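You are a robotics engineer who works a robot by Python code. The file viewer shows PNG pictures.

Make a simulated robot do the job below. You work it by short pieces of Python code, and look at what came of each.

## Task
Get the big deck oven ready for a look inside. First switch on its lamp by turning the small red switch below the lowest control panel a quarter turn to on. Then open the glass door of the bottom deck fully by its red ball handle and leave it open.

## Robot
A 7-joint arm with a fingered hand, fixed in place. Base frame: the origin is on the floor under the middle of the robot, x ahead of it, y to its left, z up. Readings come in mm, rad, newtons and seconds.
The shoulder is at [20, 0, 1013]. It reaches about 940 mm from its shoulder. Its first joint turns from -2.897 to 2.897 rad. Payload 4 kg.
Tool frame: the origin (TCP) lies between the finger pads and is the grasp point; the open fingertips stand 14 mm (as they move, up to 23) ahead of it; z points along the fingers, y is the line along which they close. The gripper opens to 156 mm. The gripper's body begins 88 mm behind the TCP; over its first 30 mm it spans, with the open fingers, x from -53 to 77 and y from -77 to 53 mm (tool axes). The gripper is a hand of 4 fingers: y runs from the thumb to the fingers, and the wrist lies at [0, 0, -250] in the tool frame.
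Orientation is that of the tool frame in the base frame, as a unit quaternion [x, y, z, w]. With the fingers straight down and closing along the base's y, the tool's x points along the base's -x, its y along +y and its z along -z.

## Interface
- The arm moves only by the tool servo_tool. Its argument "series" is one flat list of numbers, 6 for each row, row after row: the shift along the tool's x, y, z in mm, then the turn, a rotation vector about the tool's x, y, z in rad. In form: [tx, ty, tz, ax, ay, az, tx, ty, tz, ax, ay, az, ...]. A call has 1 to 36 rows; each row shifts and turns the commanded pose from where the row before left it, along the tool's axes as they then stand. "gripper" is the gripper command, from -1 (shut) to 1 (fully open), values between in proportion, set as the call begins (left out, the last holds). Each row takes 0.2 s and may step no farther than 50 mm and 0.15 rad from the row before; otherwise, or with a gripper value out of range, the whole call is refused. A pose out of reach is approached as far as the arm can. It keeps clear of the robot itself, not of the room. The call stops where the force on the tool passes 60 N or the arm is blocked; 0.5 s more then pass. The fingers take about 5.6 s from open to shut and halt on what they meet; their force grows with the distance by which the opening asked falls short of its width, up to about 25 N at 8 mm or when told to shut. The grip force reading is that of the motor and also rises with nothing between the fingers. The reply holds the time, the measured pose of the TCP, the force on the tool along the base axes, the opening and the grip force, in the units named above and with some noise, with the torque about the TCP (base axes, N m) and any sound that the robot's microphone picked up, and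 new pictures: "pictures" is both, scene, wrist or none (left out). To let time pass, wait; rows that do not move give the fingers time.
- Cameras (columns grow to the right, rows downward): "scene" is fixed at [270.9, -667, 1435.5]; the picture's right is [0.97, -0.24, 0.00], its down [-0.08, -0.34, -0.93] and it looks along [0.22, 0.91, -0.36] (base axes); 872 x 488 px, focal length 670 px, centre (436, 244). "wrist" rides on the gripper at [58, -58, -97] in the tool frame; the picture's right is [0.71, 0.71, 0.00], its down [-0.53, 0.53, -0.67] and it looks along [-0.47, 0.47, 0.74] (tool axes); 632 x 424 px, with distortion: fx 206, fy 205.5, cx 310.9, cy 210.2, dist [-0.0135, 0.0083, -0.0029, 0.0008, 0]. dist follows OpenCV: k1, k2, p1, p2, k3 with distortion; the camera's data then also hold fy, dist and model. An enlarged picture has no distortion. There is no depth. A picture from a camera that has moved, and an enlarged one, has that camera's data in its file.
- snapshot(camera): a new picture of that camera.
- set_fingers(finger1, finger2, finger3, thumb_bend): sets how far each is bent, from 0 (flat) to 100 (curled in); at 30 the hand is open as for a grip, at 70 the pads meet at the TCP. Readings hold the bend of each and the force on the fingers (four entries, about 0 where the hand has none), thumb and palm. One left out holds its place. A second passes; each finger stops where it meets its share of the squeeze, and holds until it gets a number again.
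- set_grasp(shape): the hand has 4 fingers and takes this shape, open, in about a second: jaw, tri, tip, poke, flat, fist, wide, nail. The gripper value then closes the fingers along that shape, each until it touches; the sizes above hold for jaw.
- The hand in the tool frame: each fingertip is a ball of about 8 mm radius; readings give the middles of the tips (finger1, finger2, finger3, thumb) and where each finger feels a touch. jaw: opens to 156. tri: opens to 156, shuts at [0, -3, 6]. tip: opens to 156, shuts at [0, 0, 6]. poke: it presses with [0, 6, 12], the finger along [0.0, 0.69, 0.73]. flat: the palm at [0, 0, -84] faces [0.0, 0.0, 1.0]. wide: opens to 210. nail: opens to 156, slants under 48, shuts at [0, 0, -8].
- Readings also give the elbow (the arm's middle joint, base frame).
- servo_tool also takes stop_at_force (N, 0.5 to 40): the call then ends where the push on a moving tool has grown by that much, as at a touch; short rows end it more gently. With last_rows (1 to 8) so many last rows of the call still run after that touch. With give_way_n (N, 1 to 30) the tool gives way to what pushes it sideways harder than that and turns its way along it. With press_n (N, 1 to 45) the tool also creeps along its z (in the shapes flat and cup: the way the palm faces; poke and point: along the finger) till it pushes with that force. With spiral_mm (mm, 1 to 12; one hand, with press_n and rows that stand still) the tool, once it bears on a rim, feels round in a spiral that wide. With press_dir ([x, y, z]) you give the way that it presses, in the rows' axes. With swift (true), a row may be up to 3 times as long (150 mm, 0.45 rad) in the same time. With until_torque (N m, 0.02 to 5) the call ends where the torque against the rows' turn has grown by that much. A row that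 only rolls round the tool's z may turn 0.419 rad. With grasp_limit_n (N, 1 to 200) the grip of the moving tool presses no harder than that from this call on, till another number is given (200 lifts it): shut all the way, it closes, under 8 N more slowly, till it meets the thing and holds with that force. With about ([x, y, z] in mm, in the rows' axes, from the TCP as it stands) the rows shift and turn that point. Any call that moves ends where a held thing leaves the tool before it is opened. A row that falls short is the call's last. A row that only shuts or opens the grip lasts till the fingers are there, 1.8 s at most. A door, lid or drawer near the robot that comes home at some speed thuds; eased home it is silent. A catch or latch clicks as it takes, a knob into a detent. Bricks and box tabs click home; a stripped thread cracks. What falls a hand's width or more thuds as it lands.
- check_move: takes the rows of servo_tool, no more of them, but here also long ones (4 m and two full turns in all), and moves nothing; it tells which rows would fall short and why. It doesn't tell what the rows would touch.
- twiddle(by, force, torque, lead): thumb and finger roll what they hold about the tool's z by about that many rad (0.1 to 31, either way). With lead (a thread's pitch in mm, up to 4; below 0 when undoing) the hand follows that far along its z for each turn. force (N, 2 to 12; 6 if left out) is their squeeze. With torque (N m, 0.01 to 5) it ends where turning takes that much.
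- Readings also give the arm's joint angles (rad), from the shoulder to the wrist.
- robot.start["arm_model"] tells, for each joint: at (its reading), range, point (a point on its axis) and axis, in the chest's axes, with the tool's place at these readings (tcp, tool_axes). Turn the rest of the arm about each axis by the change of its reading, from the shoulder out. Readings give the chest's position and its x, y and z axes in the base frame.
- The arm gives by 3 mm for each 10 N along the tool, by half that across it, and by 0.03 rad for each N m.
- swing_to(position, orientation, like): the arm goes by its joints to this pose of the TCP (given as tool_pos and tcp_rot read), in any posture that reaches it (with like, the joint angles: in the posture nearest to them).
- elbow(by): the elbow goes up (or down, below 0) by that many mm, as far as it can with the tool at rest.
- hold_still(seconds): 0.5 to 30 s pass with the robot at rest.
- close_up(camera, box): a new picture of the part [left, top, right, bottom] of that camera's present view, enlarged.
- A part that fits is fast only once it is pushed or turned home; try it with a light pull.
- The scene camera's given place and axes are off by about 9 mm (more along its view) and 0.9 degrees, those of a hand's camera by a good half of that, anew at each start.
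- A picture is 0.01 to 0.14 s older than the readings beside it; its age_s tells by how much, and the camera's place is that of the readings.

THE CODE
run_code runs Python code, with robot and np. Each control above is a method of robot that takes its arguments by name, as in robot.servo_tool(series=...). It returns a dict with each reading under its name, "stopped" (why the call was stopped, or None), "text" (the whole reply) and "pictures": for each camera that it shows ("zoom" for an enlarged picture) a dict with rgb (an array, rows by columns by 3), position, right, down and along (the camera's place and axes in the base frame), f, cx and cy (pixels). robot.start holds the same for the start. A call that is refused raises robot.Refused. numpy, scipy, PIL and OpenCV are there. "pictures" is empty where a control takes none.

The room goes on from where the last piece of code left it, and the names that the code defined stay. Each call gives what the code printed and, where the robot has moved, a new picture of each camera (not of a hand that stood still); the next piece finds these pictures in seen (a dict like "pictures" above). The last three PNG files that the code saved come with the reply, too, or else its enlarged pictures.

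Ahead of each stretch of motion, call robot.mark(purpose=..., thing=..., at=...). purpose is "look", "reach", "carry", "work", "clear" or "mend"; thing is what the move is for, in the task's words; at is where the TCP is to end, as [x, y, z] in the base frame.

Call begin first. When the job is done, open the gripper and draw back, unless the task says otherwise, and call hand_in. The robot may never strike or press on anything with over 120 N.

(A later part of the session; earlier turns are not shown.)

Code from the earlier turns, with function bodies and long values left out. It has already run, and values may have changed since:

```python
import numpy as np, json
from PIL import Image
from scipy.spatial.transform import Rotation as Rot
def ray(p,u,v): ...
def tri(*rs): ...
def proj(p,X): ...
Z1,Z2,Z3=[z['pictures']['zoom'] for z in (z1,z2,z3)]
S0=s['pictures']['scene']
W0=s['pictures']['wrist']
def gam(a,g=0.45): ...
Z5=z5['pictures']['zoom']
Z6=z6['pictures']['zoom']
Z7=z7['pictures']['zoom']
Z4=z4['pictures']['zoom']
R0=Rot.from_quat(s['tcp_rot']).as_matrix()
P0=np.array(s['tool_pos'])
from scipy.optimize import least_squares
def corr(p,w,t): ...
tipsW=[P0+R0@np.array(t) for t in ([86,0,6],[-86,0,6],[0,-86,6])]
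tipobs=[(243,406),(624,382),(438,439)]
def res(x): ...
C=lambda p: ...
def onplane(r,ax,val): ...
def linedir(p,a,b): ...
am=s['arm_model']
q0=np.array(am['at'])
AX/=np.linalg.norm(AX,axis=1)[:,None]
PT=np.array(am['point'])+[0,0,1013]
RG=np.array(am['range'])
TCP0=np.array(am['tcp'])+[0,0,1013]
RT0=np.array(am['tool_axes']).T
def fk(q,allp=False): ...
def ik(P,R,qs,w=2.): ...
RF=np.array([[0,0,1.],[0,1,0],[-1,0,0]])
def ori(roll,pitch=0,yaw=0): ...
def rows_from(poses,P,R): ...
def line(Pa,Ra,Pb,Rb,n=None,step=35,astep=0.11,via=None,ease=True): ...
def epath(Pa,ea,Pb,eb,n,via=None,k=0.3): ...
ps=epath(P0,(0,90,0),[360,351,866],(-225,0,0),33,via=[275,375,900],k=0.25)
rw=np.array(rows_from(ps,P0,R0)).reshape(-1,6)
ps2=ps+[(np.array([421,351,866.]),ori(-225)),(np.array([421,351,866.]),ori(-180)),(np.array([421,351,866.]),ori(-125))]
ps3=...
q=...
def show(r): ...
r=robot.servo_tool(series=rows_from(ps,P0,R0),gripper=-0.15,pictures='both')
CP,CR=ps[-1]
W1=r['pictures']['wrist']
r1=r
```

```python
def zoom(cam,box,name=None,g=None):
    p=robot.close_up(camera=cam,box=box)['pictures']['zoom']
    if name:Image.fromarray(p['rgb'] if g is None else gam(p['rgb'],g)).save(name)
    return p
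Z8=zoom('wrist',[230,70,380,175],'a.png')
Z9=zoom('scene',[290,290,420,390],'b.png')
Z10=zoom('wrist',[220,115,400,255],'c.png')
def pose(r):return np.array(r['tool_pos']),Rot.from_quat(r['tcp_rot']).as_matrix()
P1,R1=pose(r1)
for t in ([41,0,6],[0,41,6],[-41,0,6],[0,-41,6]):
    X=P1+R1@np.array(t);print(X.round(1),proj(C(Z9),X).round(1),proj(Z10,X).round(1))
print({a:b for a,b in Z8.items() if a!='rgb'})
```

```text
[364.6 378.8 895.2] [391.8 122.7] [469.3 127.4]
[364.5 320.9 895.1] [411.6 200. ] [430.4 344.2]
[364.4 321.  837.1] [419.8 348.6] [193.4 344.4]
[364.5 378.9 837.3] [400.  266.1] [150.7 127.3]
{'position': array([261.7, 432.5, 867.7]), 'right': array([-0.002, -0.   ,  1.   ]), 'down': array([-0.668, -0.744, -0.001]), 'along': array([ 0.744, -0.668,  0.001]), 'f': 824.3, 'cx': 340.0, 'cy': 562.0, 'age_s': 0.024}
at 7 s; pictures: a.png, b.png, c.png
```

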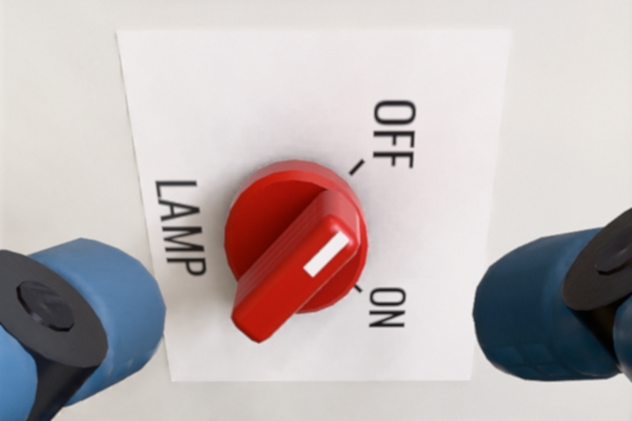

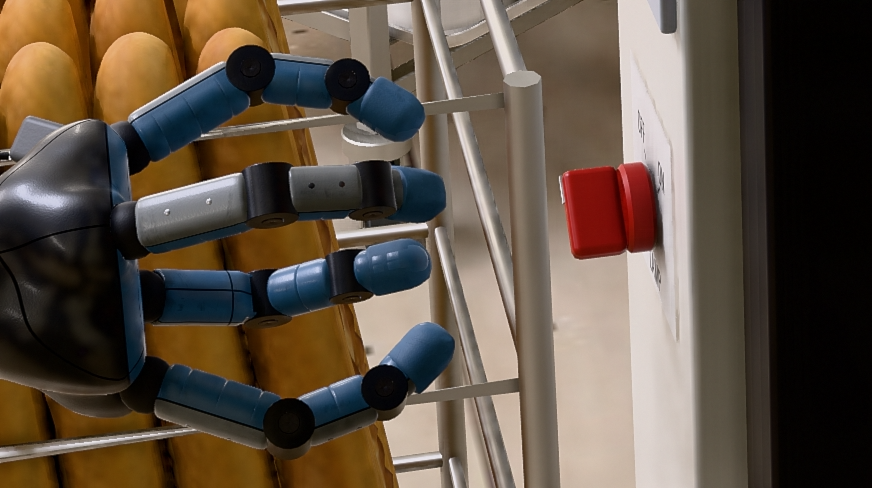

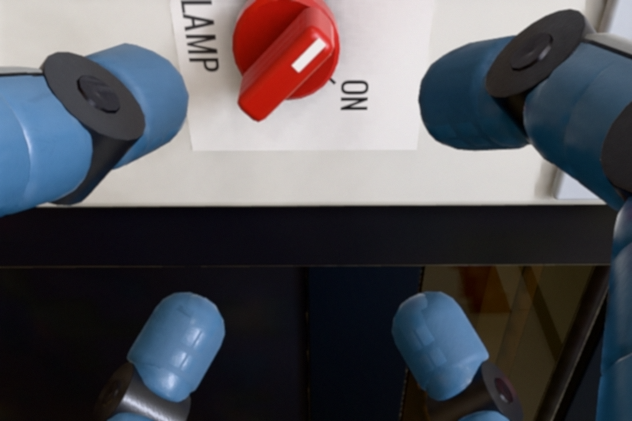

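```python
def cam(x,kind,p,RR=None):
    if kind=='s':return corr(p,x[:3],x[3:6])
    return corr(p,RR@x[6:9],RR@x[9:12])
known=[('s',Z5,None,X,o,3) for X,o in zip(tipsW,tipobs)]
T1=[P1+R1@np.array(t) for t in ([41,0,6],[0,41,6],[-41,0,6],[0,-41,6])]
known+=[('s',Z9,None,X,o,3) for X,o in zip(T1,[(401,117),(422,196),(431,346),(409,263)])]
known+=[('w',Z10,R1,X,o,5) for X,o in zip(T1,[(465,102),(424,324),(192,324),(142,96)])]
pts={
 'mark':[('w',Z7,R0,(379,168),3),('s',Z3,None,(353,212),3),('w',Z8,R1,(326,254),1.5)],
 'TR':[('w',Z7,R0,(87,188),3),('s',Z3,None,(553,135),4),('w',Z8,R1,(471,379),2)],
 'TL':[('w',Z7,R0,(388,405),5),('w',Z8,R1,(512,30),3)],
 'BR':[('w',Z7,R0,(197,69),3),('w',Z8,R1,(171,380),2),('s',Z9,None,(678,341),3)],
 'BL':[('w',Z7,R0,(451,272),4),('w',Z8,R1,(118,30),2)],
 'tickOFF':[('w',Z7,R0,(327,285),3),('w',Z8,R1,(357,167),1.5),('s',Z3,None,(506,149),4)],
 'blue':[('w',Z2,R0,(303,242),3),('s',Z1,None,(322,249),2)],
 'bmark':[('w',Z2,R0,(270,274),2),('s',Z1,None,(290,177),2),('w',W1,R1,(544,146),1.5)],
 'cart1':[('w',Z6,R0,(229,280),2),('s',Z1,None,(287,346),2)],
 'cart2':[('w',Z6,R0,(370,398),3),('s',Z1,None,(236,193),2)],
 'ball':[('w',W0,R0,(5,167),3),('s',Z4,None,(188,200),1.5),('w',W1,R1,(595,203),3)],
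}
def bundle():
    names=list(pts)
    X0=[tri(*[ray(o[1],*o[3]) for o in pts[n]])[0] for n in names]
    def f(x):
        r=[x[:3]/0.009,x[3:6]/7,x[6:9]/0.006,x[9:12]/3.5]
        for k,p,RR,X,o,sg in known:r.append((proj(cam(x,k,p,RR),X)-o)/sg)
        for i,n in enumerate(names):
            for k,p,RR,o,sg in pts[n]:r.append((proj(cam(x,k,p,RR),x[12+3*i:15+3*i])-o)/sg)
        return np.concatenate(r)
    o=least_squares(f,np.concatenate([np.zeros(12)]+X0),x_scale='jac',loss='soft_l1')
    print('cam',o.x[:12],'rms',np.sqrt(np.mean(o.fun**2)),'max',abs(o.fun).max())
    D={n:o.x[12+3*i:15+3*i] for i,n in enumerate(names)}
    for n in D:print(n,D[n].round(1))
    return o.x[:12],D
XC,D=bundle()
c8=cam(XC,'w',Z8,R1)
xf=D['mark'][0]+0.5
for uv in[(232,316),(259,343),(358,245),(331,217)]:print(onplane(ray(c8,*uv),0,xf).round(1))
print('label centre',np.mean([D[k] for k in('TR','TL','BR','BL')],0))
c10=cam(XC,'w',Z10,R1)
xp=np.mean([D[k][0] for k in('TR','TL','BR','BL')])
print('white edge',onplane(ray(c10,310,207),0,xp+2),'dark edge',[onplane(ray(c10,310,267),0,xp+d).round(1) for d in(0,10,20)])
for uv in [(385,250),(395,250)]:print([onplane(ray(cam(XC,'s',Z1),*uv),1,y).round(1) for y in(240,260,280)])
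```

```text
cam [-0.012  0.013  0.001  3.75   5.922 -1.356 -0.01   0.008  0.002 -3.36   3.109 -1.392] rms 5.299164053865208 max 50.03594125527161
mark [419.3 365.2 867. ]
TR [451.3 319.5 904.1]
TL [450.4 397.  904. ]
BR [451.2 319.8 826.2]
BL [450.8 397.2 826.6]
tickOFF [451.  371.6 873.8]
blue [437.1 360.2 993.7]
bmark [ 414.2  355.2 1055.6]
cart1 [451.4 707.4 739.3]
cart2 [ 453.  1162.7  738.5]
ball [ 521.3  200.9 1097.8]
[419.8 352.3 847.5]
[419.8 346.3 852.6]
[419.8 366.7 873.2]
[419.8 372.  868. ]
label centre [450.919 358.373 865.232]
white edge [452.919 294.238 866.636] dark edge [array([450.9, 266.3, 866.3]), array([460.9, 257.8, 866.2]), array([470.9, 249.4, 866.2])]
[array([ 460.3,  240. , 1039.8]), array([ 464.4,  260. , 1031.1]), array([ 468.6,  280. , 1022.3])]
[array([ 467.2,  240. , 1039.1]), array([ 471.5,  260. , 1030.3]), array([ 475.7,  280. , 1021.5])]
at 7 s; pictures: none, as the robot has not moved
```

```python
def resid():
    for k,p,RR,X,o,sg in known:print('known',k,(proj(cam(XC,k,p,RR),X)-o).round(1))
    for n in pts:print(n,[(k,(proj(cam(XC,k,p,RR),D[n])-o).round(1)) for k,p,RR,o,sg in pts[n]])
resid()
```

```text
known s [2.4 0.4]
known s [-0.4 -0. ]
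known s [2.4 0.3]
known s [-1.3  3.2]
known s [-2.4  1.9]
known s [-2.3  0.1]
known s [-0.2  0.3]
known w [ 0.9 -4.1]
known w [3.7 0.7]
known w [-4.5  3.4]
known w [-0.8  4.1]
mark [('w', array([ 1.3, -2. ])), ('s', array([ 1.5, -0. ])), ('w', array([ 0.2, -0.1]))]
TR [('w', array([ 0.3, -1.4])), ('s', array([ 1. , -3.4])), ('w', array([-0.5, -0. ]))]
TL [('w', array([-0.3, -0.4])), ('w', array([ 0. , -0.1]))]
BR [('w', array([0.2, 1.9])), ('w', array([0. , 0.6])), ('s', array([-0.6,  0.9]))]
BL [('w', array([0.7, 1. ])), ('w', array([-0. ,  0.2]))]
tickOFF [('w', array([ 0. , -0.7])), ('w', array([-0.2,  0. ])), ('s', array([ 0.5, -2.3]))]
blue [('w', array([ 0.4, -0.8])), ('s', array([ 0.4, -0.4]))]
bmark [('w', array([-0.1, -0.3])), ('s', array([-0.3, -0.4])), ('w', array([-0.1, -0.3]))]
cart1 [('w', array([-0.1,  0.2])), ('s', array([-0.1,  0.1]))]
cart2 [('w', array([-1.,  2.])), ('s', array([-0.4,  0.3]))]
ball [('w', array([-0.2,  2.1])), ('s', array([-0.2, -0.1])), ('w', array([-150.1,    1.9]))]
at 7 s; pictures: none, as the robot has not moved
```

```python
pts['ball']=pts['ball'][:2]
pts['ball2']=[('w',W1,R1,(595,203),3),('s',S0,None,(464,49),1)]
XC,D=bundle()
c8=cam(XC,'w',Z8,R1);xf=D['mark'][0]+0.5
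cs=np.array([onplane(ray(c8,*uv),0,xf) for uv in[(232,316),(259,343),(358,245),(331,217)]]);SW=cs.mean(0);print(SW)
G=np.array([SW[0]+2.5,SW[1],SW[2]])
ps=epath(CP,(-225,0,0),G,(-225,0,0),7,via=[385,G[1],G[2]],k=0.7)
r=robot.servo_tool(series=rows_from(ps,CP,CR),gripper=-0.42,pictures='both');show(r);CP,CR=ps[-1]
r2=r
Z11=zoom('wrist',[240,130,380,235],'a.png')
Z12=zoom('scene',[330,295,420,375],'b.png')
```

```text
cam [-0.011  0.013  0.001  3.956  5.356 -2.195 -0.01   0.008  0.001 -3.361  3.105 -1.45 ] rms 0.5004716395637061 max 1.6538535310111537
mark [419.3 365.2 867. ]
TR [451.3 319.5 904.1]
TL [450.4 397.1 904. ]
BR [451.2 319.8 826.2]
BL [450.7 397.2 826.6]
tickOFF [451.  371.7 873.8]
blue [437.1 360.2 993.6]
bmark [ 414.2  355.3 1055.6]
cart1 [451.2 707.2 739.7]
cart2 [ 452.6 1161.7  739.5]
ball [ 521.3  200.6 1097.6]
ball2 [ 520.5  201.4 1348.8]
[419.785 359.324 860.333]
clock: 9.3
tool_pos: [420.6, 358.3, 860.5]
tcp_rot: [0.654, 0.27, 0.653, 0.27]
ft_force: [0.0, 0.0, 0.8]
ft_torque: [-0.01, -0.01, -0.01]
gripper_width: 44.6
grasp_force: 0.0
shape: jaw
bend: [59.0, 59.0, 59.0, 59.0]
finger forces: [0.0, 0.0, 0.1, 0.1, 0.0, 0.0]
fingertips: [[29.5, -0.9, 6.4], [0.1, 30.3, 6.3], [-30.0, 0.7, 5.8], [-0.6, -29.5, 6.7]]
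joint angles: [-0.833, 0.878, 0.354, 2.066, 1.016, -1.688, 0.454]
elbow: [193.7, 210.5, 1195.9]
joints allow a turn about the tool's z of: [2.793, -3.491]
chest position: [1.1, 0.8, 1012.6]
chest axes: [[1.0, 0.0, 0.0], [0.0, 1.0, 0.0], [0.0, 0.0, 1.0]]
at 9 s; pictures: scene, wrist, a.png, b.png
```

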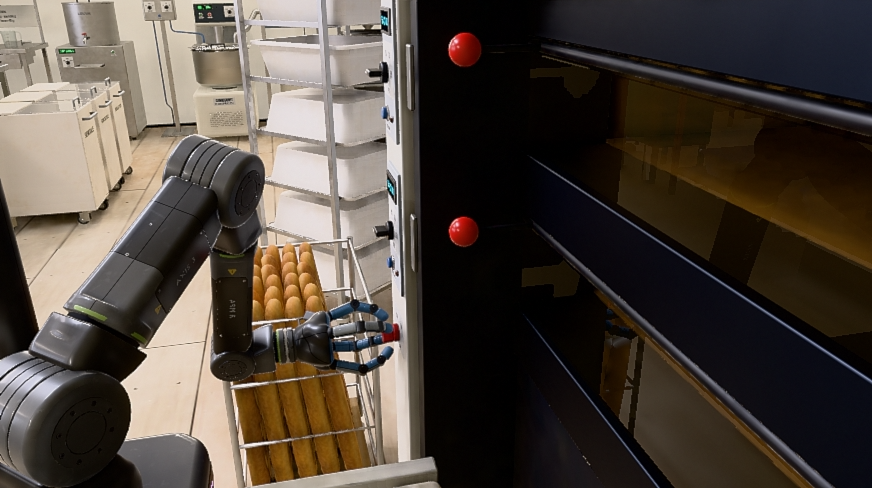

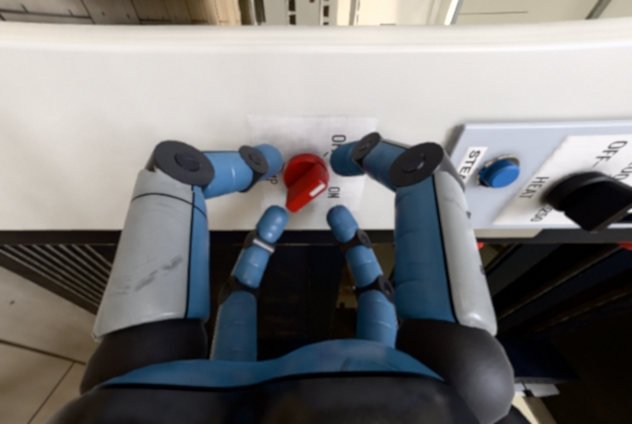

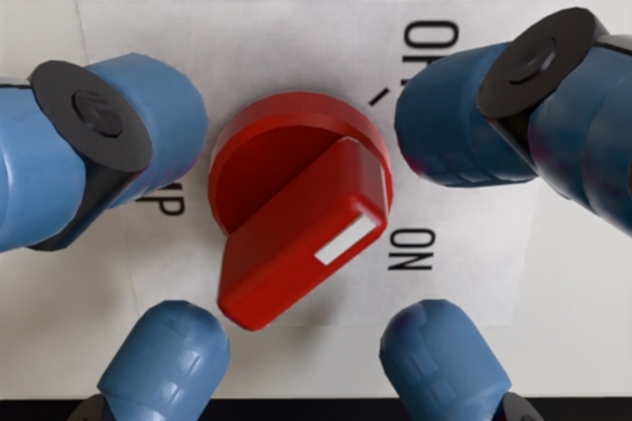

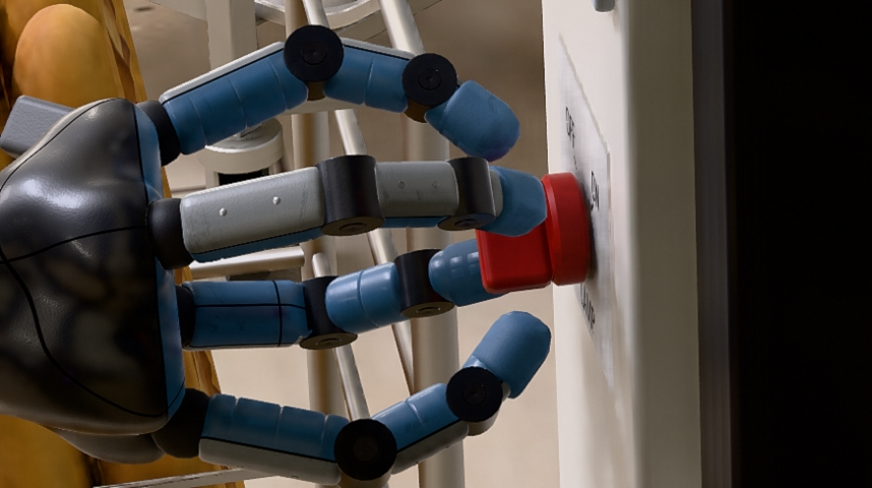

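```python
P2,R2=pose(r2)
pts['mark'].append(('w',Z11,R2,(345,239),1.5))
pts['tickOFF'].append(('w',Z11,R2,(379,96),1.5))
XC,D=bundle()
c8=cam(XC,'w',Z8,R1);xf=D['mark'][0]+0.5
cs=np.array([onplane(ray(c8,*uv),0,xf) for uv in[(232,316),(259,343),(358,245),(331,217)]]);SW=cs.mean(0);print(SW, P2)
dlt=np.array([SW[0]+2.5,SW[1],SW[2]])-P2;print(dlt)
assert np.linalg.norm(dlt)<5
ps=[(CP+dlt,CR)]*9
r=robot.servo_tool(series=rows_from(ps,CP,CR),gripper=-1,grasp_limit_n=18,pictures='both');show(r);CP,CR=ps[-1]
r3=r
Z13=zoom('wrist',[240,130,380,235],'a.png')
Z14=zoom('scene',[330,295,420,375],'b.png')
```

```text
cam [-0.011  0.013  0.002  5.131  4.804 -2.478 -0.007  0.004 -0.    -2.704  3.921 -0.133] rms 0.7499553824843325 max 2.864607367641838
mark [419.4 365.2 866.7]
TR [451.7 319.8 904.2]
TL [450.6 397.1 904.1]
BR [451.6 319.8 826.7]
BL [451.  397.1 827.1]
tickOFF [451.2 371.5 873.2]
blue [437.4 360.6 993.3]
bmark [ 414.7  355.9 1054.7]
cart1 [450.9 705.5 740.5]
cart2 [ 451.4 1155.1  742.1]
ball [ 521.9  201.  1097.2]
ball2 [ 521.5  202.1 1348.5]
[419.912 359.579 860.855] [420.6 358.3 860.5]
[1.812 1.279 0.355]
clock: 11.5
tool_pos: [424.5, 360.9, 860.1]
tcp_rot: [0.654, 0.27, 0.653, 0.27]
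ft_force: [1.3, 1.3, -0.7]
mean force: [0.28, 0.26, -0.27]
ft_torque: [0.0, 0.06, 0.02]
gripper_width: 12.6
grasp_force: 18.0
shape: jaw
bend: [64.0, 69.0, 63.0, 69.0]
finger forces: [14.9, 15.6, 14.8, 0.0, 18.4, 0.0]
fingertips: [[20.5, -0.7, 5.3], [0.1, 9.9, 5.4], [-22.3, -0.5, 4.9], [-0.9, -9.2, 5.9]]
touch: [[15.9, 0.4, 5.1], [0.2, 4.3, 6.0], [-16.6, 0.4, 4.2], [-0.1, -4.6, 6.0]]
joint angles: [-0.831, 0.88, 0.353, 2.059, 1.011, -1.682, 0.45]
elbow: [195.2, 210.4, 1194.8]
joints allow a turn about the tool's z of: [2.793, -3.491]
chest position: [1.2, 0.8, 1012.6]
chest axes: [[1.0, 0.0, -0.0001], [0.0, 1.0, 0.0], [0.0001, 0.0, 1.0]]
at 12 s; pictures: scene, wrist, a.png, b.png
```

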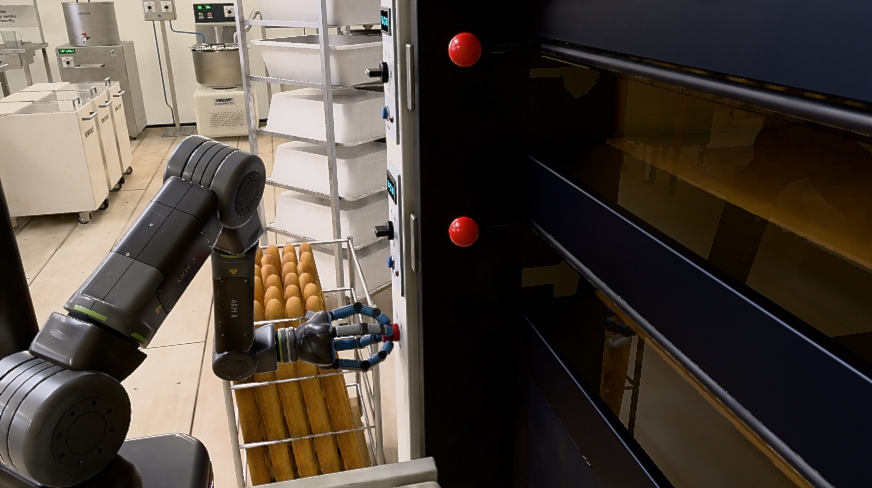

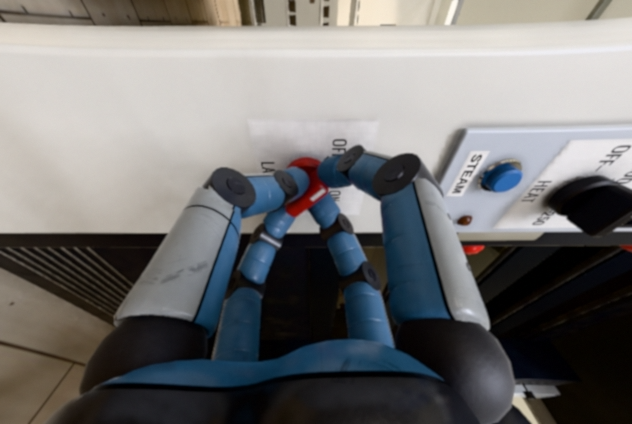

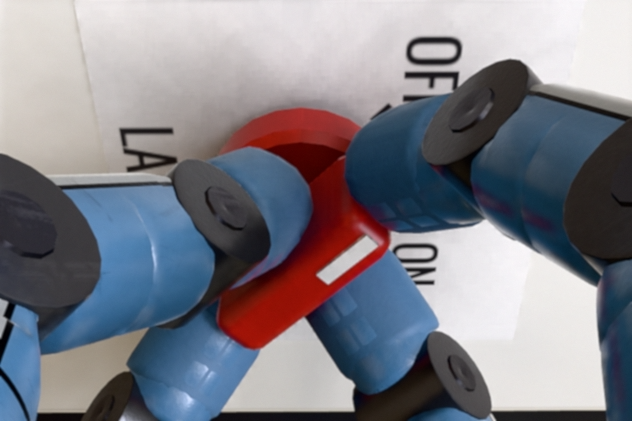

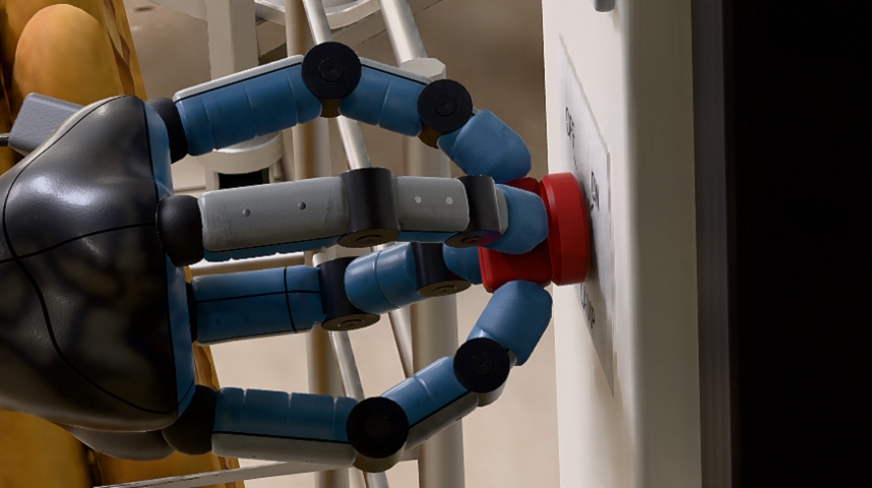

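```python
robot.mark(purpose='work',thing='small red switch',at=[424,361,861])
ps=epath(CP,(-225,0,0),CP,(-133,0,0),15,k=0.4)
r=robot.servo_tool(series=rows_from(ps,CP,CR),until_torque=0.6,pictures='both');show(r)
r4=r
P4,R4=pose(r4);print('roll',Rot.from_matrix(R4@RF.T).as_euler('ZYX',degrees=True))
if not r['stopped']:CP,CR=ps[-1]
Z15=zoom('wrist',[240,120,380,235],'a.png')
Z16=zoom('scene',[330,295,420,375],'b.png')
```

```text
clock: 15.1
tool_pos: [424.1, 359.5, 859.4]
tcp_rot: [0.648, -0.281, 0.65, -0.281]
ft_force: [1.8, -2.4, 0.4]
ft_torque: [-0.07, -0.02, -0.02]
gripper_width: 12.6
grasp_force: 18.2
shape: jaw
bend: [64.0, 69.0, 64.0, 69.0]
finger forces: [16.1, 16.5, 15.0, 0.1, 18.4, 0.0]
fingertips: [[20.5, -0.7, 5.3], [0.1, 9.9, 5.4], [-22.3, -0.5, 4.9], [-0.9, -9.2, 5.9]]
touch: [[14.9, 0.4, 4.2], [0.0, 5.1, 6.1], [-17.2, 0.0, 4.5], [-0.8, -4.9, 6.5]]
joint angles: [-0.651, 0.948, 0.541, 2.061, 0.894, -1.803, 1.967]
elbow: [232.7, 187.0, 1177.8]
joints allow a turn about the tool's z of: [1.222, -5.236]
chest position: [1.1, 0.7, 1012.6]
chest axes: [[1.0, 0.0, 0.0], [0.0, 1.0, 0.0001], [0.0, -0.0001, 1.0]]
heard: click
roll [  -0.064   -0.149 -133.177]
at 15 s; pictures: scene, wrist, a.png, b.png
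```

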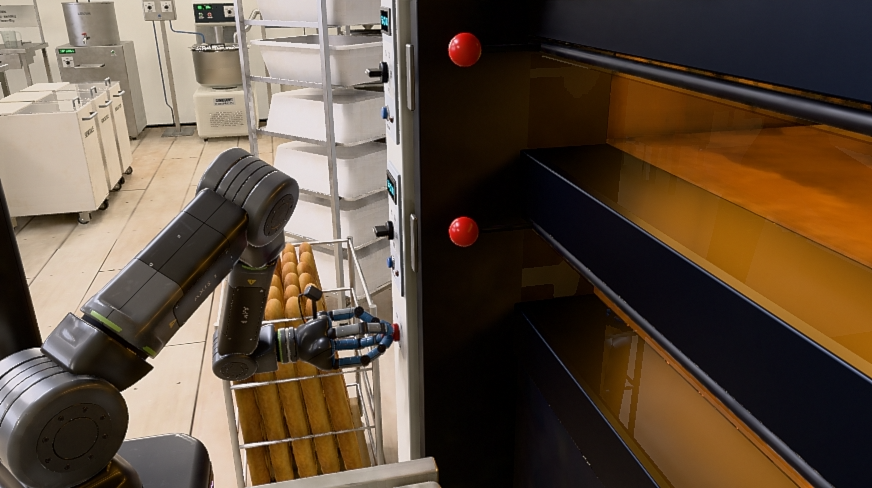

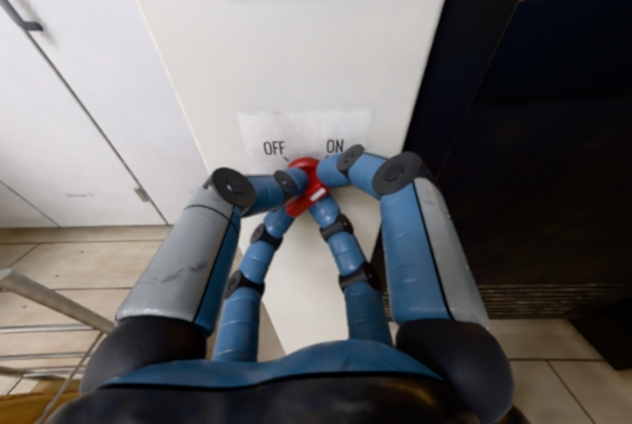

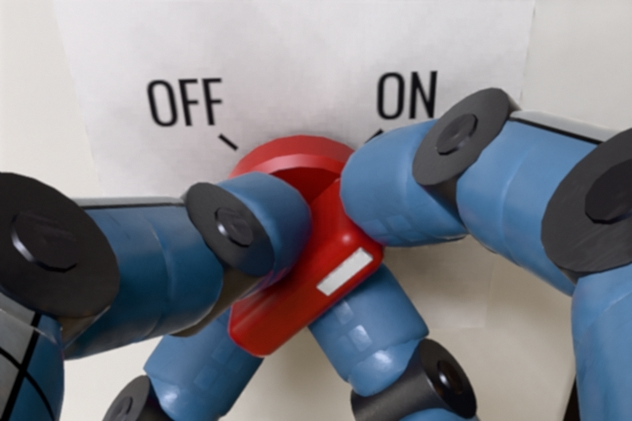

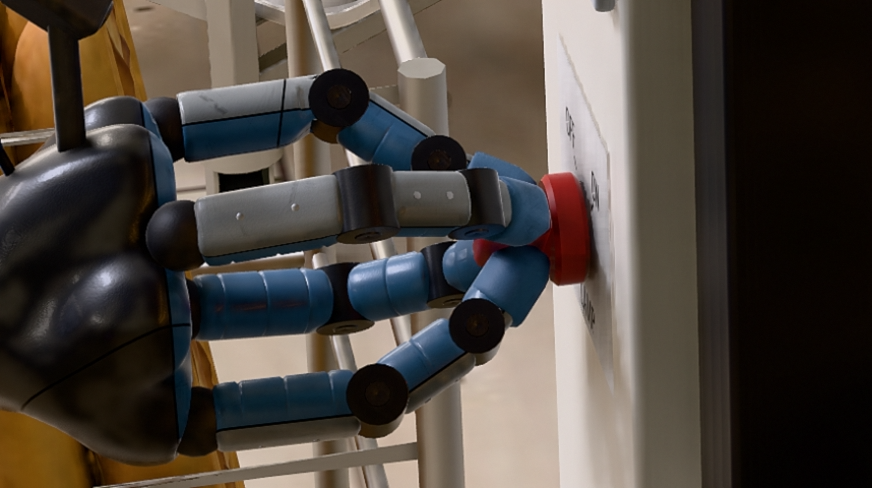

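```python
W4=r4['pictures']['wrist'];S4=r4['pictures']['scene']
def avg(camn,box,n=6):
    ps_=[robot.close_up(camera=camn,box=box)['pictures']['zoom'] for _ in range(n)]
    p=dict(ps_[0]);p['rgb']=np.mean([q['rgb'].astype(float) for q in ps_],0);return p
Z17=avg('scene',[400,130,680,350]);Image.fromarray(gam(Z17['rgb'],0.45)).resize((1744,976),Image.BICUBIC).save('a.png')
Z18=avg('wrist',[380,0,632,230]);Image.fromarray(gam(Z18['rgb'],0.5)).resize((1264,842),Image.BICUBIC).save('b.png')
Z19=avg('scene',[435,0,635,170]);Image.fromarray(gam(Z19['rgb'],0.45)).resize((1744,976),Image.BICUBIC).save('c.png')
```

```text
at 15 s; pictures: a.png, b.png, c.png
```

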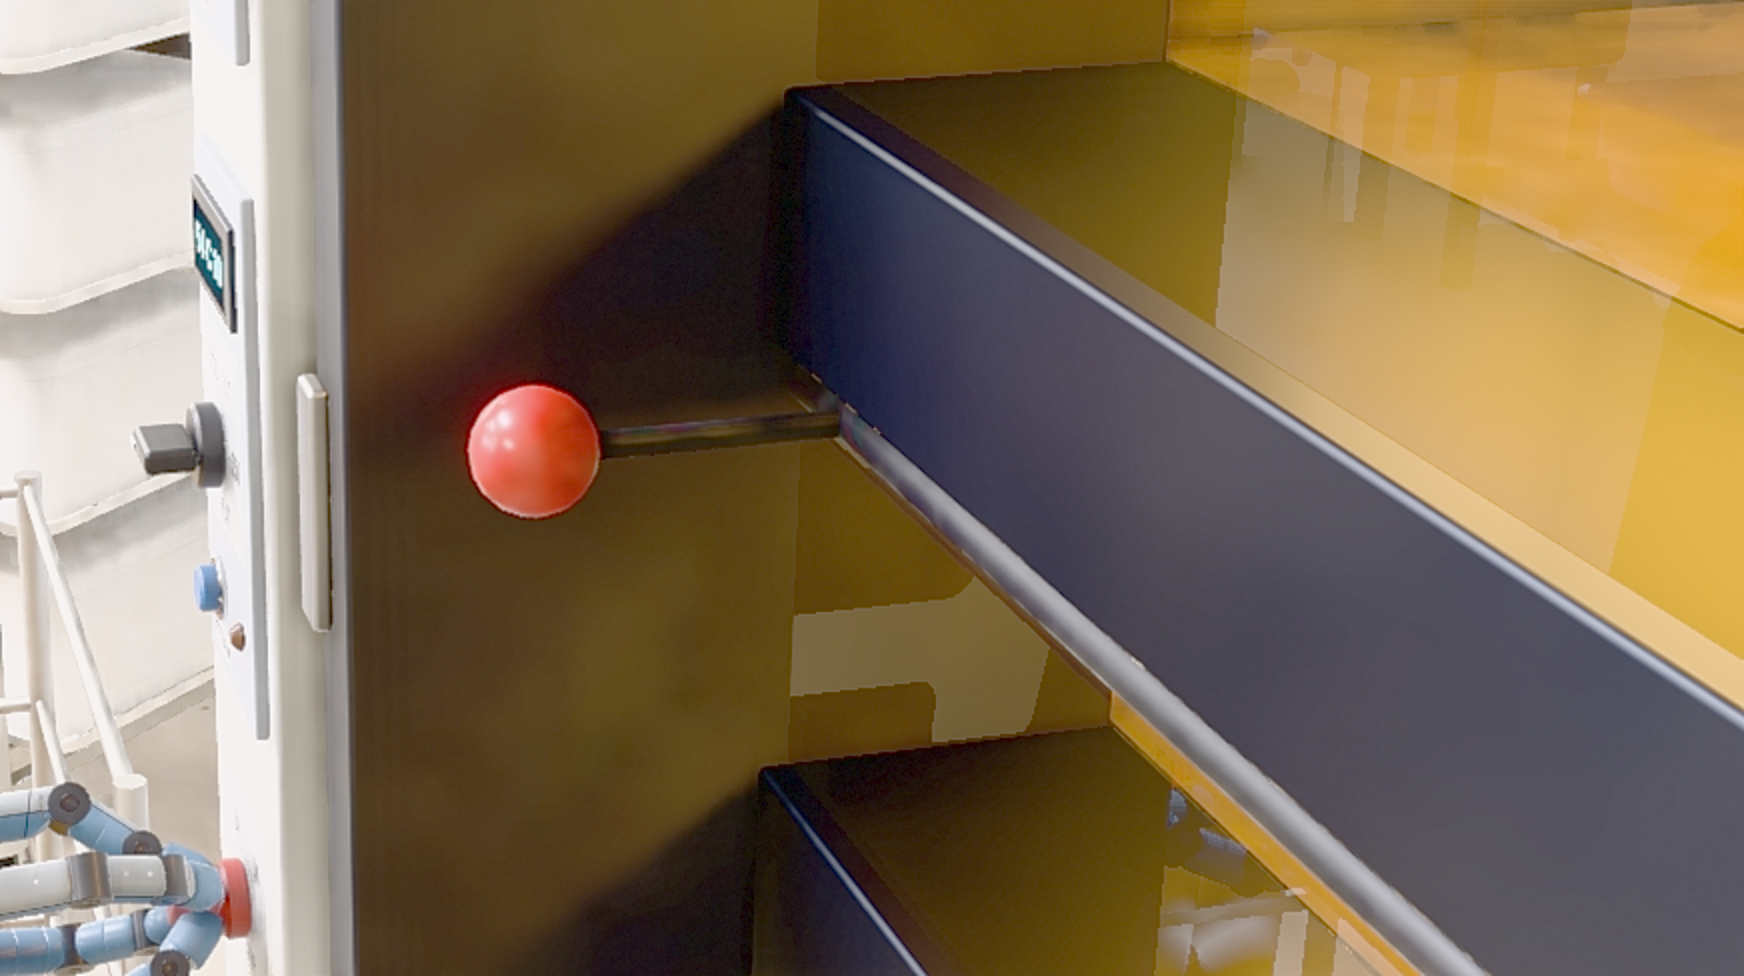

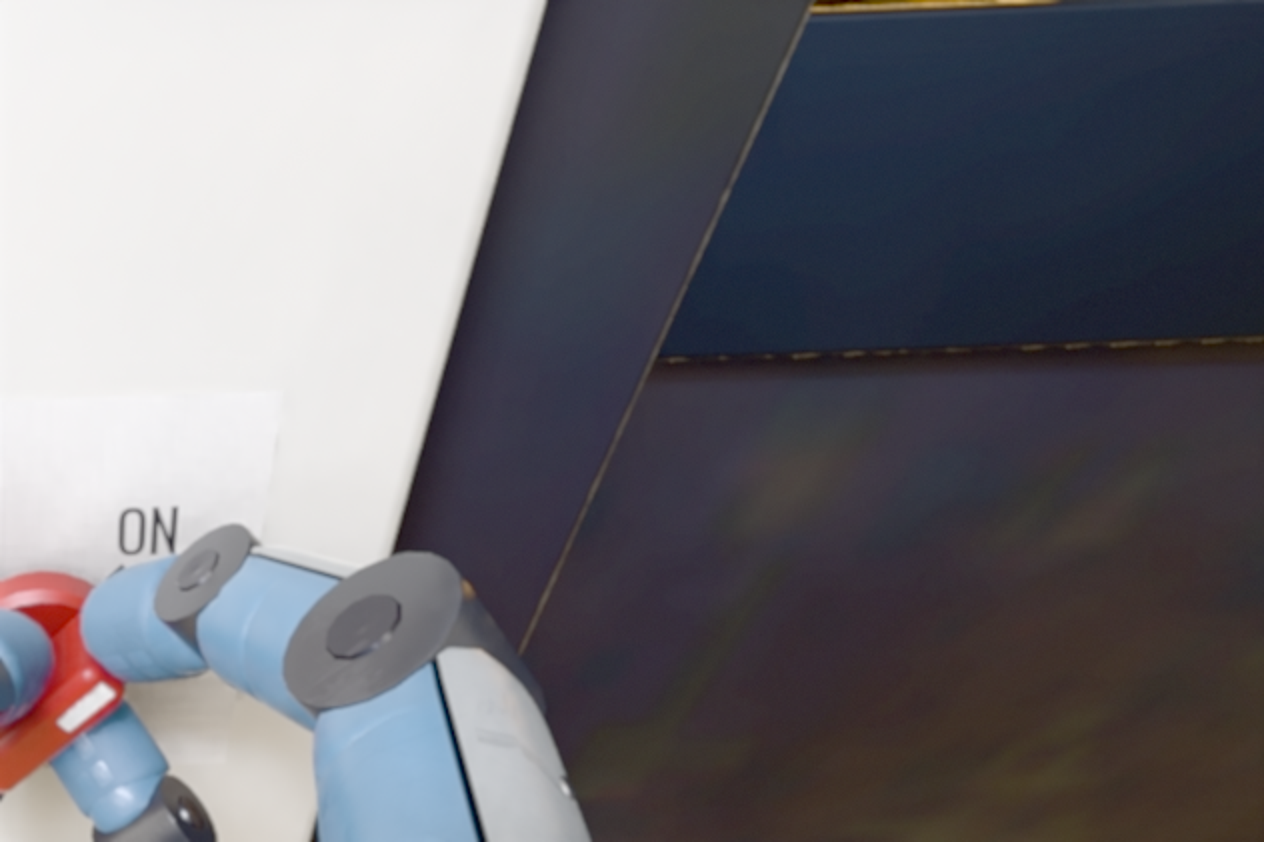

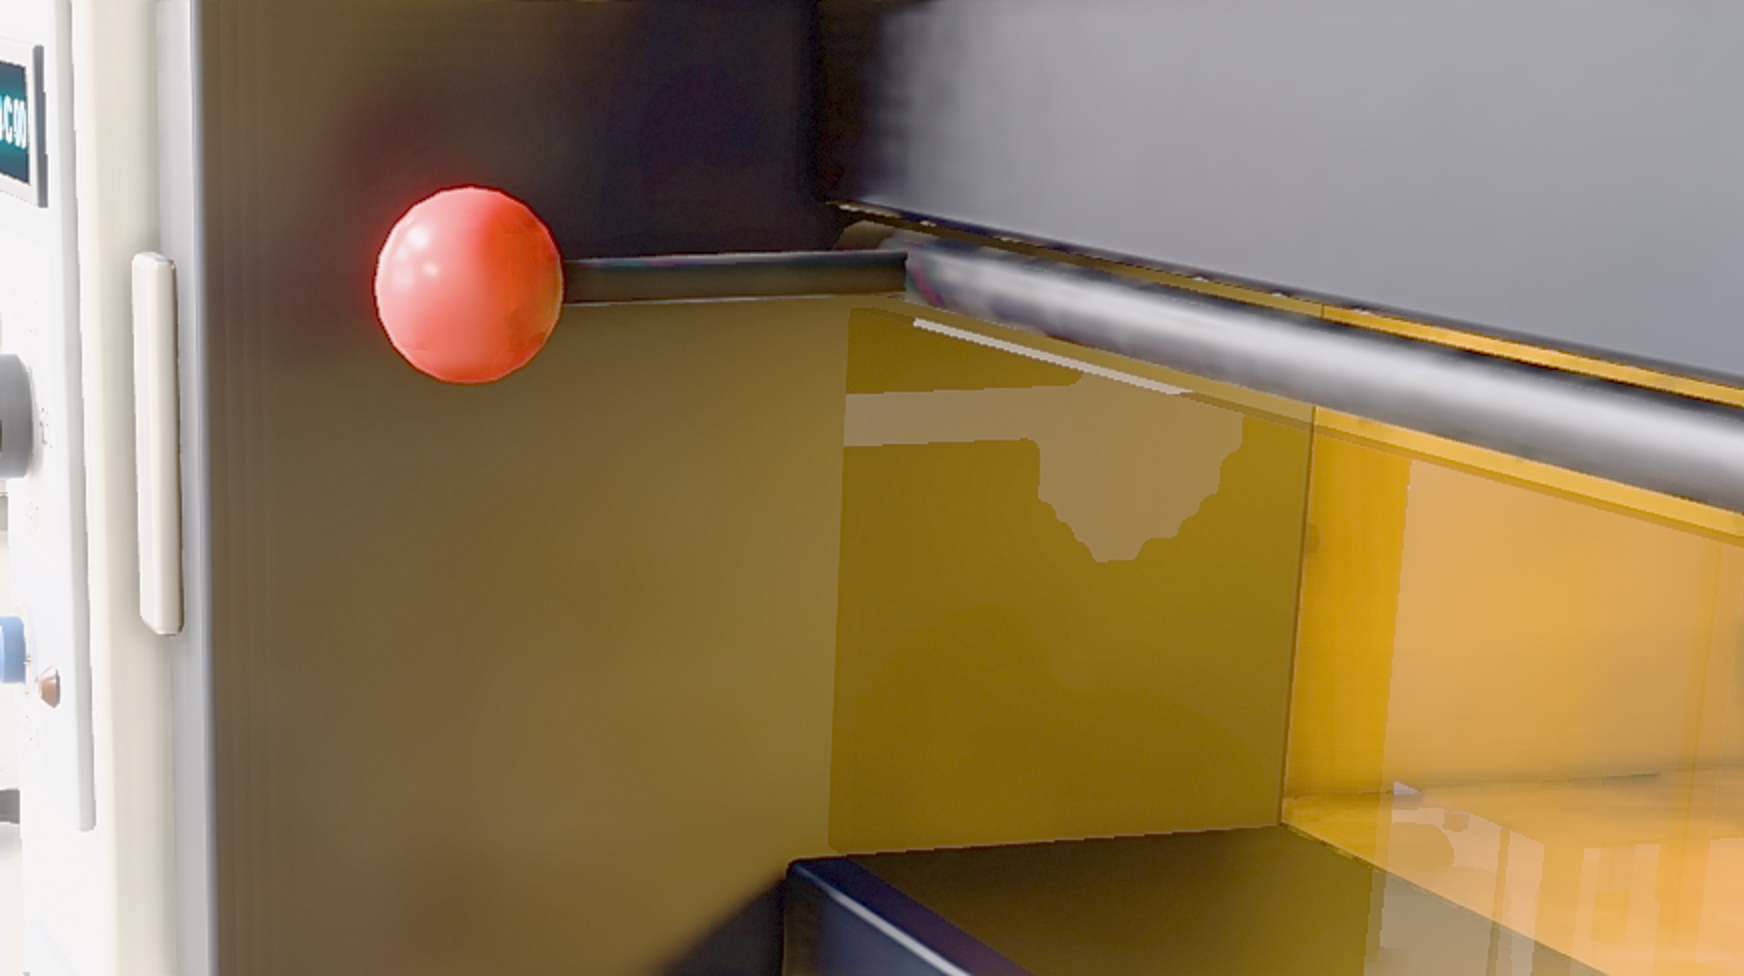

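```python
c17=cam(XC,'s',Z17);c19=cam(XC,'s',Z19);c18=cam(XC,'w',Z18,R4)
def vert(*rs):
    # intersection of vertical edge from rays, in plan view
    A=[];b=[]
    for o,d in rs:
        n=np.array([-d[1],d[0]]);n/=np.linalg.norm(n);A.append(n);b.append(n@o[:2])
    return np.linalg.lstsq(np.array(A),np.array(b),rcond=None)[:2]
print('dark edge',vert(ray(c18,650/2,373/2),ray(cam(XC,'w',Z10,R1),310,267),ray(c17,348/2,450/2)))
for y in(255,260,265):
    print(y,'sill corner',onplane(ray(c17,762/2,770/2),1,y).round(1),'upper sill',onplane(ray(c17,787/2,92/2),1,y).round(1),'glass edge',onplane(ray(c17,789/2,760/2),1,y-5).round(1))
yb=D['ball'][1]
print('ball',onplane(ray(c17,534/2,451.5/2),1,yb),'rod end',onplane(ray(c17,838/2,423/2),1,yb))
print('ball2',onplane(ray(c19,469/2,285/2),1,yb),'rod end',onplane(ray(c19,906/2,271/2),1,yb))
# bar diameter, from its silhouette
for (c,a,b) in[(c19,(1600,385),(1600,480)),(c17,(1300,806),(1300,848))]:
    o,d1=ray(c,a[0]/2,a[1]/2);o,d2=ray(c,b[0]/2,b[1]/2)
    a1=np.arctan2(d1[2],d1[0]);a2=np.arctan2(d2[2],d2[0]);am_=(a1+a2)/2
    print('z at 636',o[2]+(636-o[0])*np.tan(am_),'dia',abs(a1-a2)*(636-o[0])/np.cos(am_))
print('ball d',131/2/Z17['f']*((D['ball']-c17['position'])@c17['along']))
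print('white hinge thing',onplane(ray(c17,312/2,376/2),1,290),onplane(ray(c17,300/2,500/2),1,300))
```

```text
dark edge (array([471.305, 250.569]), array([0.614]))
255 sill corner [624.3 255.  943.2] upper sill [ 624.4  255.  1195.3] glass edge [632.7 250.  948.6]
260 sill corner [626.2 260.  940.6] upper sill [ 626.3  260.  1194. ] glass edge [634.7 255.  946. ]
265 sill corner [628.1 265.  937.9] upper sill [ 628.2  265.  1192.7] glass edge [636.6 260.  943.3]
ball [ 521.936  200.958 1096.865] rod end [ 625.937  200.958 1096.676]
ball2 [ 522.023  200.958 1347.775] rod end [ 626.727  200.958 1347.493]
z at 636 1345.791927034235 dia 14.532074991908049
z at 636 1090.4301529989777 dia 7.594530449889541
ball d 42.166442464248426
white hinge thing [ 467.603  290.    1097.822] [ 464.215  300.    1048.41 ]
at 15 s; pictures: none, as the robot has not moved
```

```python
def intool(c,uv,P,R):
    o,d=ray(c,*uv);o=R.T@(o-P);d=R.T@d;return (o-d*o[1]/d[1]).round(1)
print('66',[intool(cam(XC,'s',Z9),uv,P1,R1) for uv in[(128,147),(250,68),(347,80),(401,117),(145,385),(289,423),(385,388),(431,346)]])
print('45',[intool(cam(XC,'s',Z12),uv,P2,R2) for uv in[(160,130),(313,54),(429,81),(490,130),(185,420),(365,449),(475,393),(521,342)]])
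def hand_pts(w):
    u=(w-45)/21
    chain=np.array([(39,-84),(57+5*u,-41-1.5*u),(45.5+9.5*u,-11.5-1*u),(w/2+8,6)])
    S=[]
    for ex in([1,0],[0,1],[-1,0],[0,-1]):
        for k,(a,b) in enumerate(zip(chain[:-1],chain[1:])):
            for t in(0,.33,.66,1):
                r_,z_=a+(b-a)*t;S.append([ex[0]*r_,ex[1]*r_,z_,9 if k==2 and t>0 else 12])
    for a in np.arange(0,6.28,0.5):
        for r_,z_ in((42,-95),(38,-115),(24,-140),(24,-170)):S.append([r_*np.cos(a),r_*np.sin(a),z_,11])
    S+=[[58,-58,-102,26],[0,0,-210,50],[0,0,-250,60]]
    return np.array(S)
BALL=np.array([522,201,1097.]);HG=np.array([633,201,1097.])
boxes={'column':([450,292,0],[900,430,2000]),'wall':([468,250,0],[900,300,2000]),'knob':([410,325,1020],[452,395,1090]),'panel':([435,300,950],[470,410,1500]),'latch':([450,283,1005],[470,300,1102]),
 'switch':([419,343,844],[452,376,877]),'sill':([622,-900,0],[900,260,946]),'strip':([622,-900,1088],[900,260,2000]),'ball2':([500,179,1326],[630,223,1370])}
def clear(P,R,w,ball=True,skip=()):
    H=hand_pts(w);X=P+H[:,:3]@R.T;out={}
    for n,(lo,hi) in boxes.items():
        if n in skip:continue
        d=np.linalg.norm(np.maximum(0,np.maximum(lo-X,X-hi)),axis=1)-H[:,3];out[n]=d.min()
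    if ball:out['ball']=(np.linalg.norm(X-BALL,axis=1)-21-H[:,3]).min()
    return {k:round(float(v)) for k,v in sorted(out.items(),key=lambda a:a[1])[:3]}
def ori2(pitch,yaw,roll=-135):
    return Rot.from_euler('YZX',[pitch,yaw,roll],degrees=True).as_matrix()@RF
def ballat(th):
    return HG+Rot.from_rotvec([0,-np.radians(th),0]).apply(BALL-HG)
qq=q0.copy();qq[3]=RG[3,1];print('min wrist dist',np.linalg.norm(fk(qq,True)[2][5]-[20,0,1013]))
qn=np.array(r4['joint angles'])
for yaw in(20,28):
    q=qn.copy()
    Rg=ori2(55,yaw);print('yaw',yaw,'open',clear(BALL-5*Rg[:,2],Rg,60))
    for th in(0,20,40,60,75,90,95):
        Rg=ori2(55-43*th/90,yaw);Pg=ballat(th)-6*Rg[:,2]
        q,e=ik(Pg,Rg,q);print(th,Pg.round(),clear(Pg,Rg,42,False),q,round(e,1),fk(q,True)[2][3].round(),round(np.linalg.norm(Pg-250*Rg[:,2]-[20,0,1013])))
```

```text
66 [array([ 42.7,   0. , -88.3]), array([ 66.5,   0. , -43.8]), array([ 57.9,   0. , -10.6]), array([42. ,  0. ,  6.6]), array([-41.6,   0. , -90.1]), array([-61.1,   0. , -43.9]), array([-53.6,   0. , -10.5]), array([-41.2,   0. ,   6.8])]
45 [array([ 42.8,   0. , -86. ]), array([ 60.2,   0. , -40.3]), array([48. ,  0. , -8.2]), array([31.2,  0. ,  7.2]), array([-41.3,   0. , -88.5]), array([-56. ,   0. , -40.5]), array([-44.5,   0. ,  -8. ]), array([-31.7,   0. ,   7. ])]
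min wrist dist 269.9987333608177
yaw 20 open {'ball': 8, 'wall': 8, 'latch': 41}
0 [ 519.  199. 1102.] {'wall': 14, 'latch': 48, 'column': 56} [-0.183 -0.061  0.114  1.859  0.28   0.687  2.387] 0.1 [  36.    7. 1340.] 474
20 [ 525.  199. 1063.] {'wall': 14, 'latch': 48, 'column': 56} [-0.216 -0.088  0.101  2.065  0.37   0.355  2.239] 0.0 [  27.    5. 1341.] 419
40 [ 543.  199. 1029.] {'wall': 14, 'latch': 49, 'column': 56} [-0.215 -0.027  0.111  2.188  1.602  0.082  0.946] 0.8 [  47.   10. 1340.] 384
60 [ 572.  199. 1003.] {'wall': 14, 'sill': 49, 'strip': 53} [-0.752  0.116 -0.449  2.23   2.862  0.348 -0.342] 0.3 [  83.   37. 1333.] 372
75 [599. 199. 992.] {'wall': 14, 'sill': 19, 'strip': 49} [-1.031  0.309 -0.781  2.209  2.862  0.589 -0.255] 0.1 [ 106.   93. 1315.] 379
90 [627. 199. 987.] {'sill': -1, 'wall': 14, 'strip': 45} [-1.3    0.726 -1.17   2.152  2.862  0.844  0.112] 0.2 [ 114.  210. 1247.] 395
95 [637. 199. 987.] {'sill': -3, 'wall': 14, 'strip': 40} [-1.394  1.082 -1.387  2.124  2.862  0.955  0.481] 4.7 [ 107.  280. 1160.] 402
yaw 28 open {'ball': 8, 'wall': 12, 'latch': 46}
0 [ 519.  198. 1101.] {'wall': 18, 'latch': 51, 'column': 60} [-0.187 -0.056  0.025  1.887  0.575  0.707  2.085] 0.1 [  39.    5. 1340.] 467
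20 [ 525.  198. 1063.] {'wall': 18, 'latch': 52, 'column': 60} [-0.228 -0.074 -0.002  2.081  0.866  0.431  1.708] 0.0 [  33.    3. 1341.] 415
40 [ 544.  198. 1029.] {'wall': 18, 'strip': 55, 'latch': 57} [-0.228 -0.006  0.001  2.194  1.712  0.302  0.777] 0.1 [  54.    8. 1339.] 383
60 [ 573.  198. 1003.] {'wall': 18, 'sill': 46, 'strip': 51} [-0.331  0.129 -0.112  2.223  2.432  0.464 -0.016] 0.1 [  96.   22. 1331.] 375
75 [599. 198. 992.] {'sill': 17, 'wall': 18, 'strip': 47} [-0.36   0.252 -0.156  2.194  2.623  0.643 -0.247] 0.0 [ 131.   36. 1319.] 383
90 [628. 198. 987.] {'sill': -3, 'wall': 18, 'strip': 39} [-0.364  0.375 -0.177  2.132  2.712  0.805 -0.369] 0.0 [ 166.   49. 1303.] 401
95 [637. 198. 987.] {'sill': -5, 'wall': 18, 'strip': 34} [-0.363  0.413 -0.181  2.106  2.732  0.853 -0.398] 0.0 [ 176.   52. 1297.] 408
at 15 s; pictures: none, as the robot has not moved
```

```python
def hand_pts(w):
    u=(w-45)/21
    chain=np.array([(42,-87),(58+5.7*u,-40.4-3.5*u),(46.2+9.5*u,-8.5-2.4*u),(w/2+8,6)])
    S=[]
    for ex in([1,0],[0,1],[-1,0],[0,-1]):
        for k,(a,b) in enumerate(zip(chain[:-1],chain[1:])):
            for t in(0,.33,.66,1):
                r_,z_=a+(b-a)*t;S.append([ex[0]*r_,ex[1]*r_,z_,9 if k==2 and t>0 else 12])
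    for a in np.arange(0,6.28,0.5):
        for r_,z_ in((42,-95),(38,-115),(24,-140),(24,-170)):S.append([r_*np.cos(a),r_*np.sin(a),z_,11])
    S+=[[58,-58,-102,26],[0,0,-210,50],[0,0,-250,60]]
    return np.array(S)
for p1 in(20,30,40,50):
  for yaw in(20,28):
    print(p1,yaw,[(ro,clear(ballat(90)-6*ori2(p1,yaw,ro)[:,2],ori2(p1,yaw,ro),40,False)) for ro in(-145,-135,-125)])
def bez(cp,u):
    cp=np.array(cp,float)
    while len(cp)>1:cp=cp[:-1]*(1-u)+cp[1:]*u
    return cp[0]
def sim(ps,q,w=60,ball=True,every=3,skip=()):
    mx=0
    for i,(p,R) in enumerate(ps):
        q2,e=ik(p,R,q);mx=max(mx,abs(q2-q).max());q=q2
        if every and(i%every==0 or i==len(ps)-1):print(i,p.round(),q.round(2),round(e,1),fk(q,True)[2][3].round(),clear(p,R,w,ball,skip))
    print('max joint step',round(mx,3));return q
for p0,yaw in((45,26),):
    Rg=ori2(p0,yaw);PG=BALL-66*Rg[:,2]
    qa,_=ik(np.array([385,355,865.]),CR,qn);qb,e=ik(PG,Rg,np.array([-0.19,-0.1,0.02,1.85,0.6,0.7,2.1]))
    for u in np.linspace(0,1,9):
        p,R=fk(qa+(qb-qa)*u);print(p.round(),Rot.from_matrix(R@RF.T).as_euler('YZX',degrees=True).round(),clear(p,R,60))
    print(qa,qb)
```

```text
20 20 [(-145, {'sill': 5, 'wall': 8, 'strip': 35}), (-135, {'sill': 0, 'wall': 13, 'strip': 30}), (-125, {'sill': -3, 'wall': 8, 'strip': 26})]
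20 28 [(-145, {'sill': 3, 'wall': 12, 'strip': 31}), (-135, {'sill': -2, 'wall': 16, 'strip': 25}), (-125, {'sill': -5, 'wall': 12, 'strip': 19})]
30 20 [(-145, {'sill': 7, 'wall': 8, 'strip': 15}), (-135, {'sill': 4, 'strip': 10, 'wall': 13}), (-125, {'sill': 4, 'strip': 6, 'wall': 8})]
30 28 [(-145, {'sill': 4, 'strip': 11, 'wall': 12}), (-135, {'sill': 0, 'strip': 5, 'wall': 16}), (-125, {'strip': -1, 'sill': 0, 'wall': 12})]
40 20 [(-145, {'strip': -7, 'wall': 8, 'sill': 10}), (-135, {'strip': -12, 'sill': 9, 'wall': 13}), (-125, {'strip': -15, 'wall': 8, 'sill': 9})]
40 28 [(-145, {'strip': -11, 'sill': 6, 'wall': 12}), (-135, {'strip': -17, 'sill': 4, 'wall': 16}), (-125, {'strip': -21, 'sill': 6, 'wall': 12})]
50 20 [(-145, {'strip': -26, 'wall': 8, 'sill': 14}), (-135, {'strip': -26, 'wall': 13, 'sill': 13}), (-125, {'strip': -26, 'wall': 8, 'sill': 12})]
50 28 [(-145, {'strip': -26, 'sill': 9, 'wall': 12}), (-135, {'strip': -26, 'sill': 10, 'wall': 16}), (-125, {'strip': -26, 'sill': 11, 'wall': 12})]
[385. 355. 865.] [   0.    0. -133.] {'switch': 20, 'column': 50, 'panel': 63}
[443. 363. 880.] [   6.    4. -129.] {'column': -9, 'switch': -5, 'panel': 15}
[492. 364. 906.] [  11.    8. -127.] {'column': -12, 'panel': -12, 'knob': -11}
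[530. 354. 940.] [  16.   12. -126.] {'column': -26, 'panel': -26, 'knob': -18}
[553. 335. 980.] [  21.   16. -126.] {'column': -26, 'wall': -26, 'panel': -12}
[ 561.  305. 1022.] [  26.   20. -128.] {'wall': -26, 'column': -12, 'panel': -12}
[ 552.  266. 1064.] [  32.   23. -130.] {'column': -12, 'wall': -12, 'ball': -11}
[ 525.  221. 1104.] [  38.   25. -132.] {'wall': -12, 'ball': -5, 'latch': 22}
[ 480.  172. 1139.] [  45.   26. -135.] {'wall': 37, 'ball': 41, 'ball2': 61}
[-0.682  0.937  0.589  2.128  0.958 -1.879  2.003] [-0.187 -0.289  0.013  2.064  0.57   0.602  2.021]
at 15 s; pictures: none, as the robot has not moved
```

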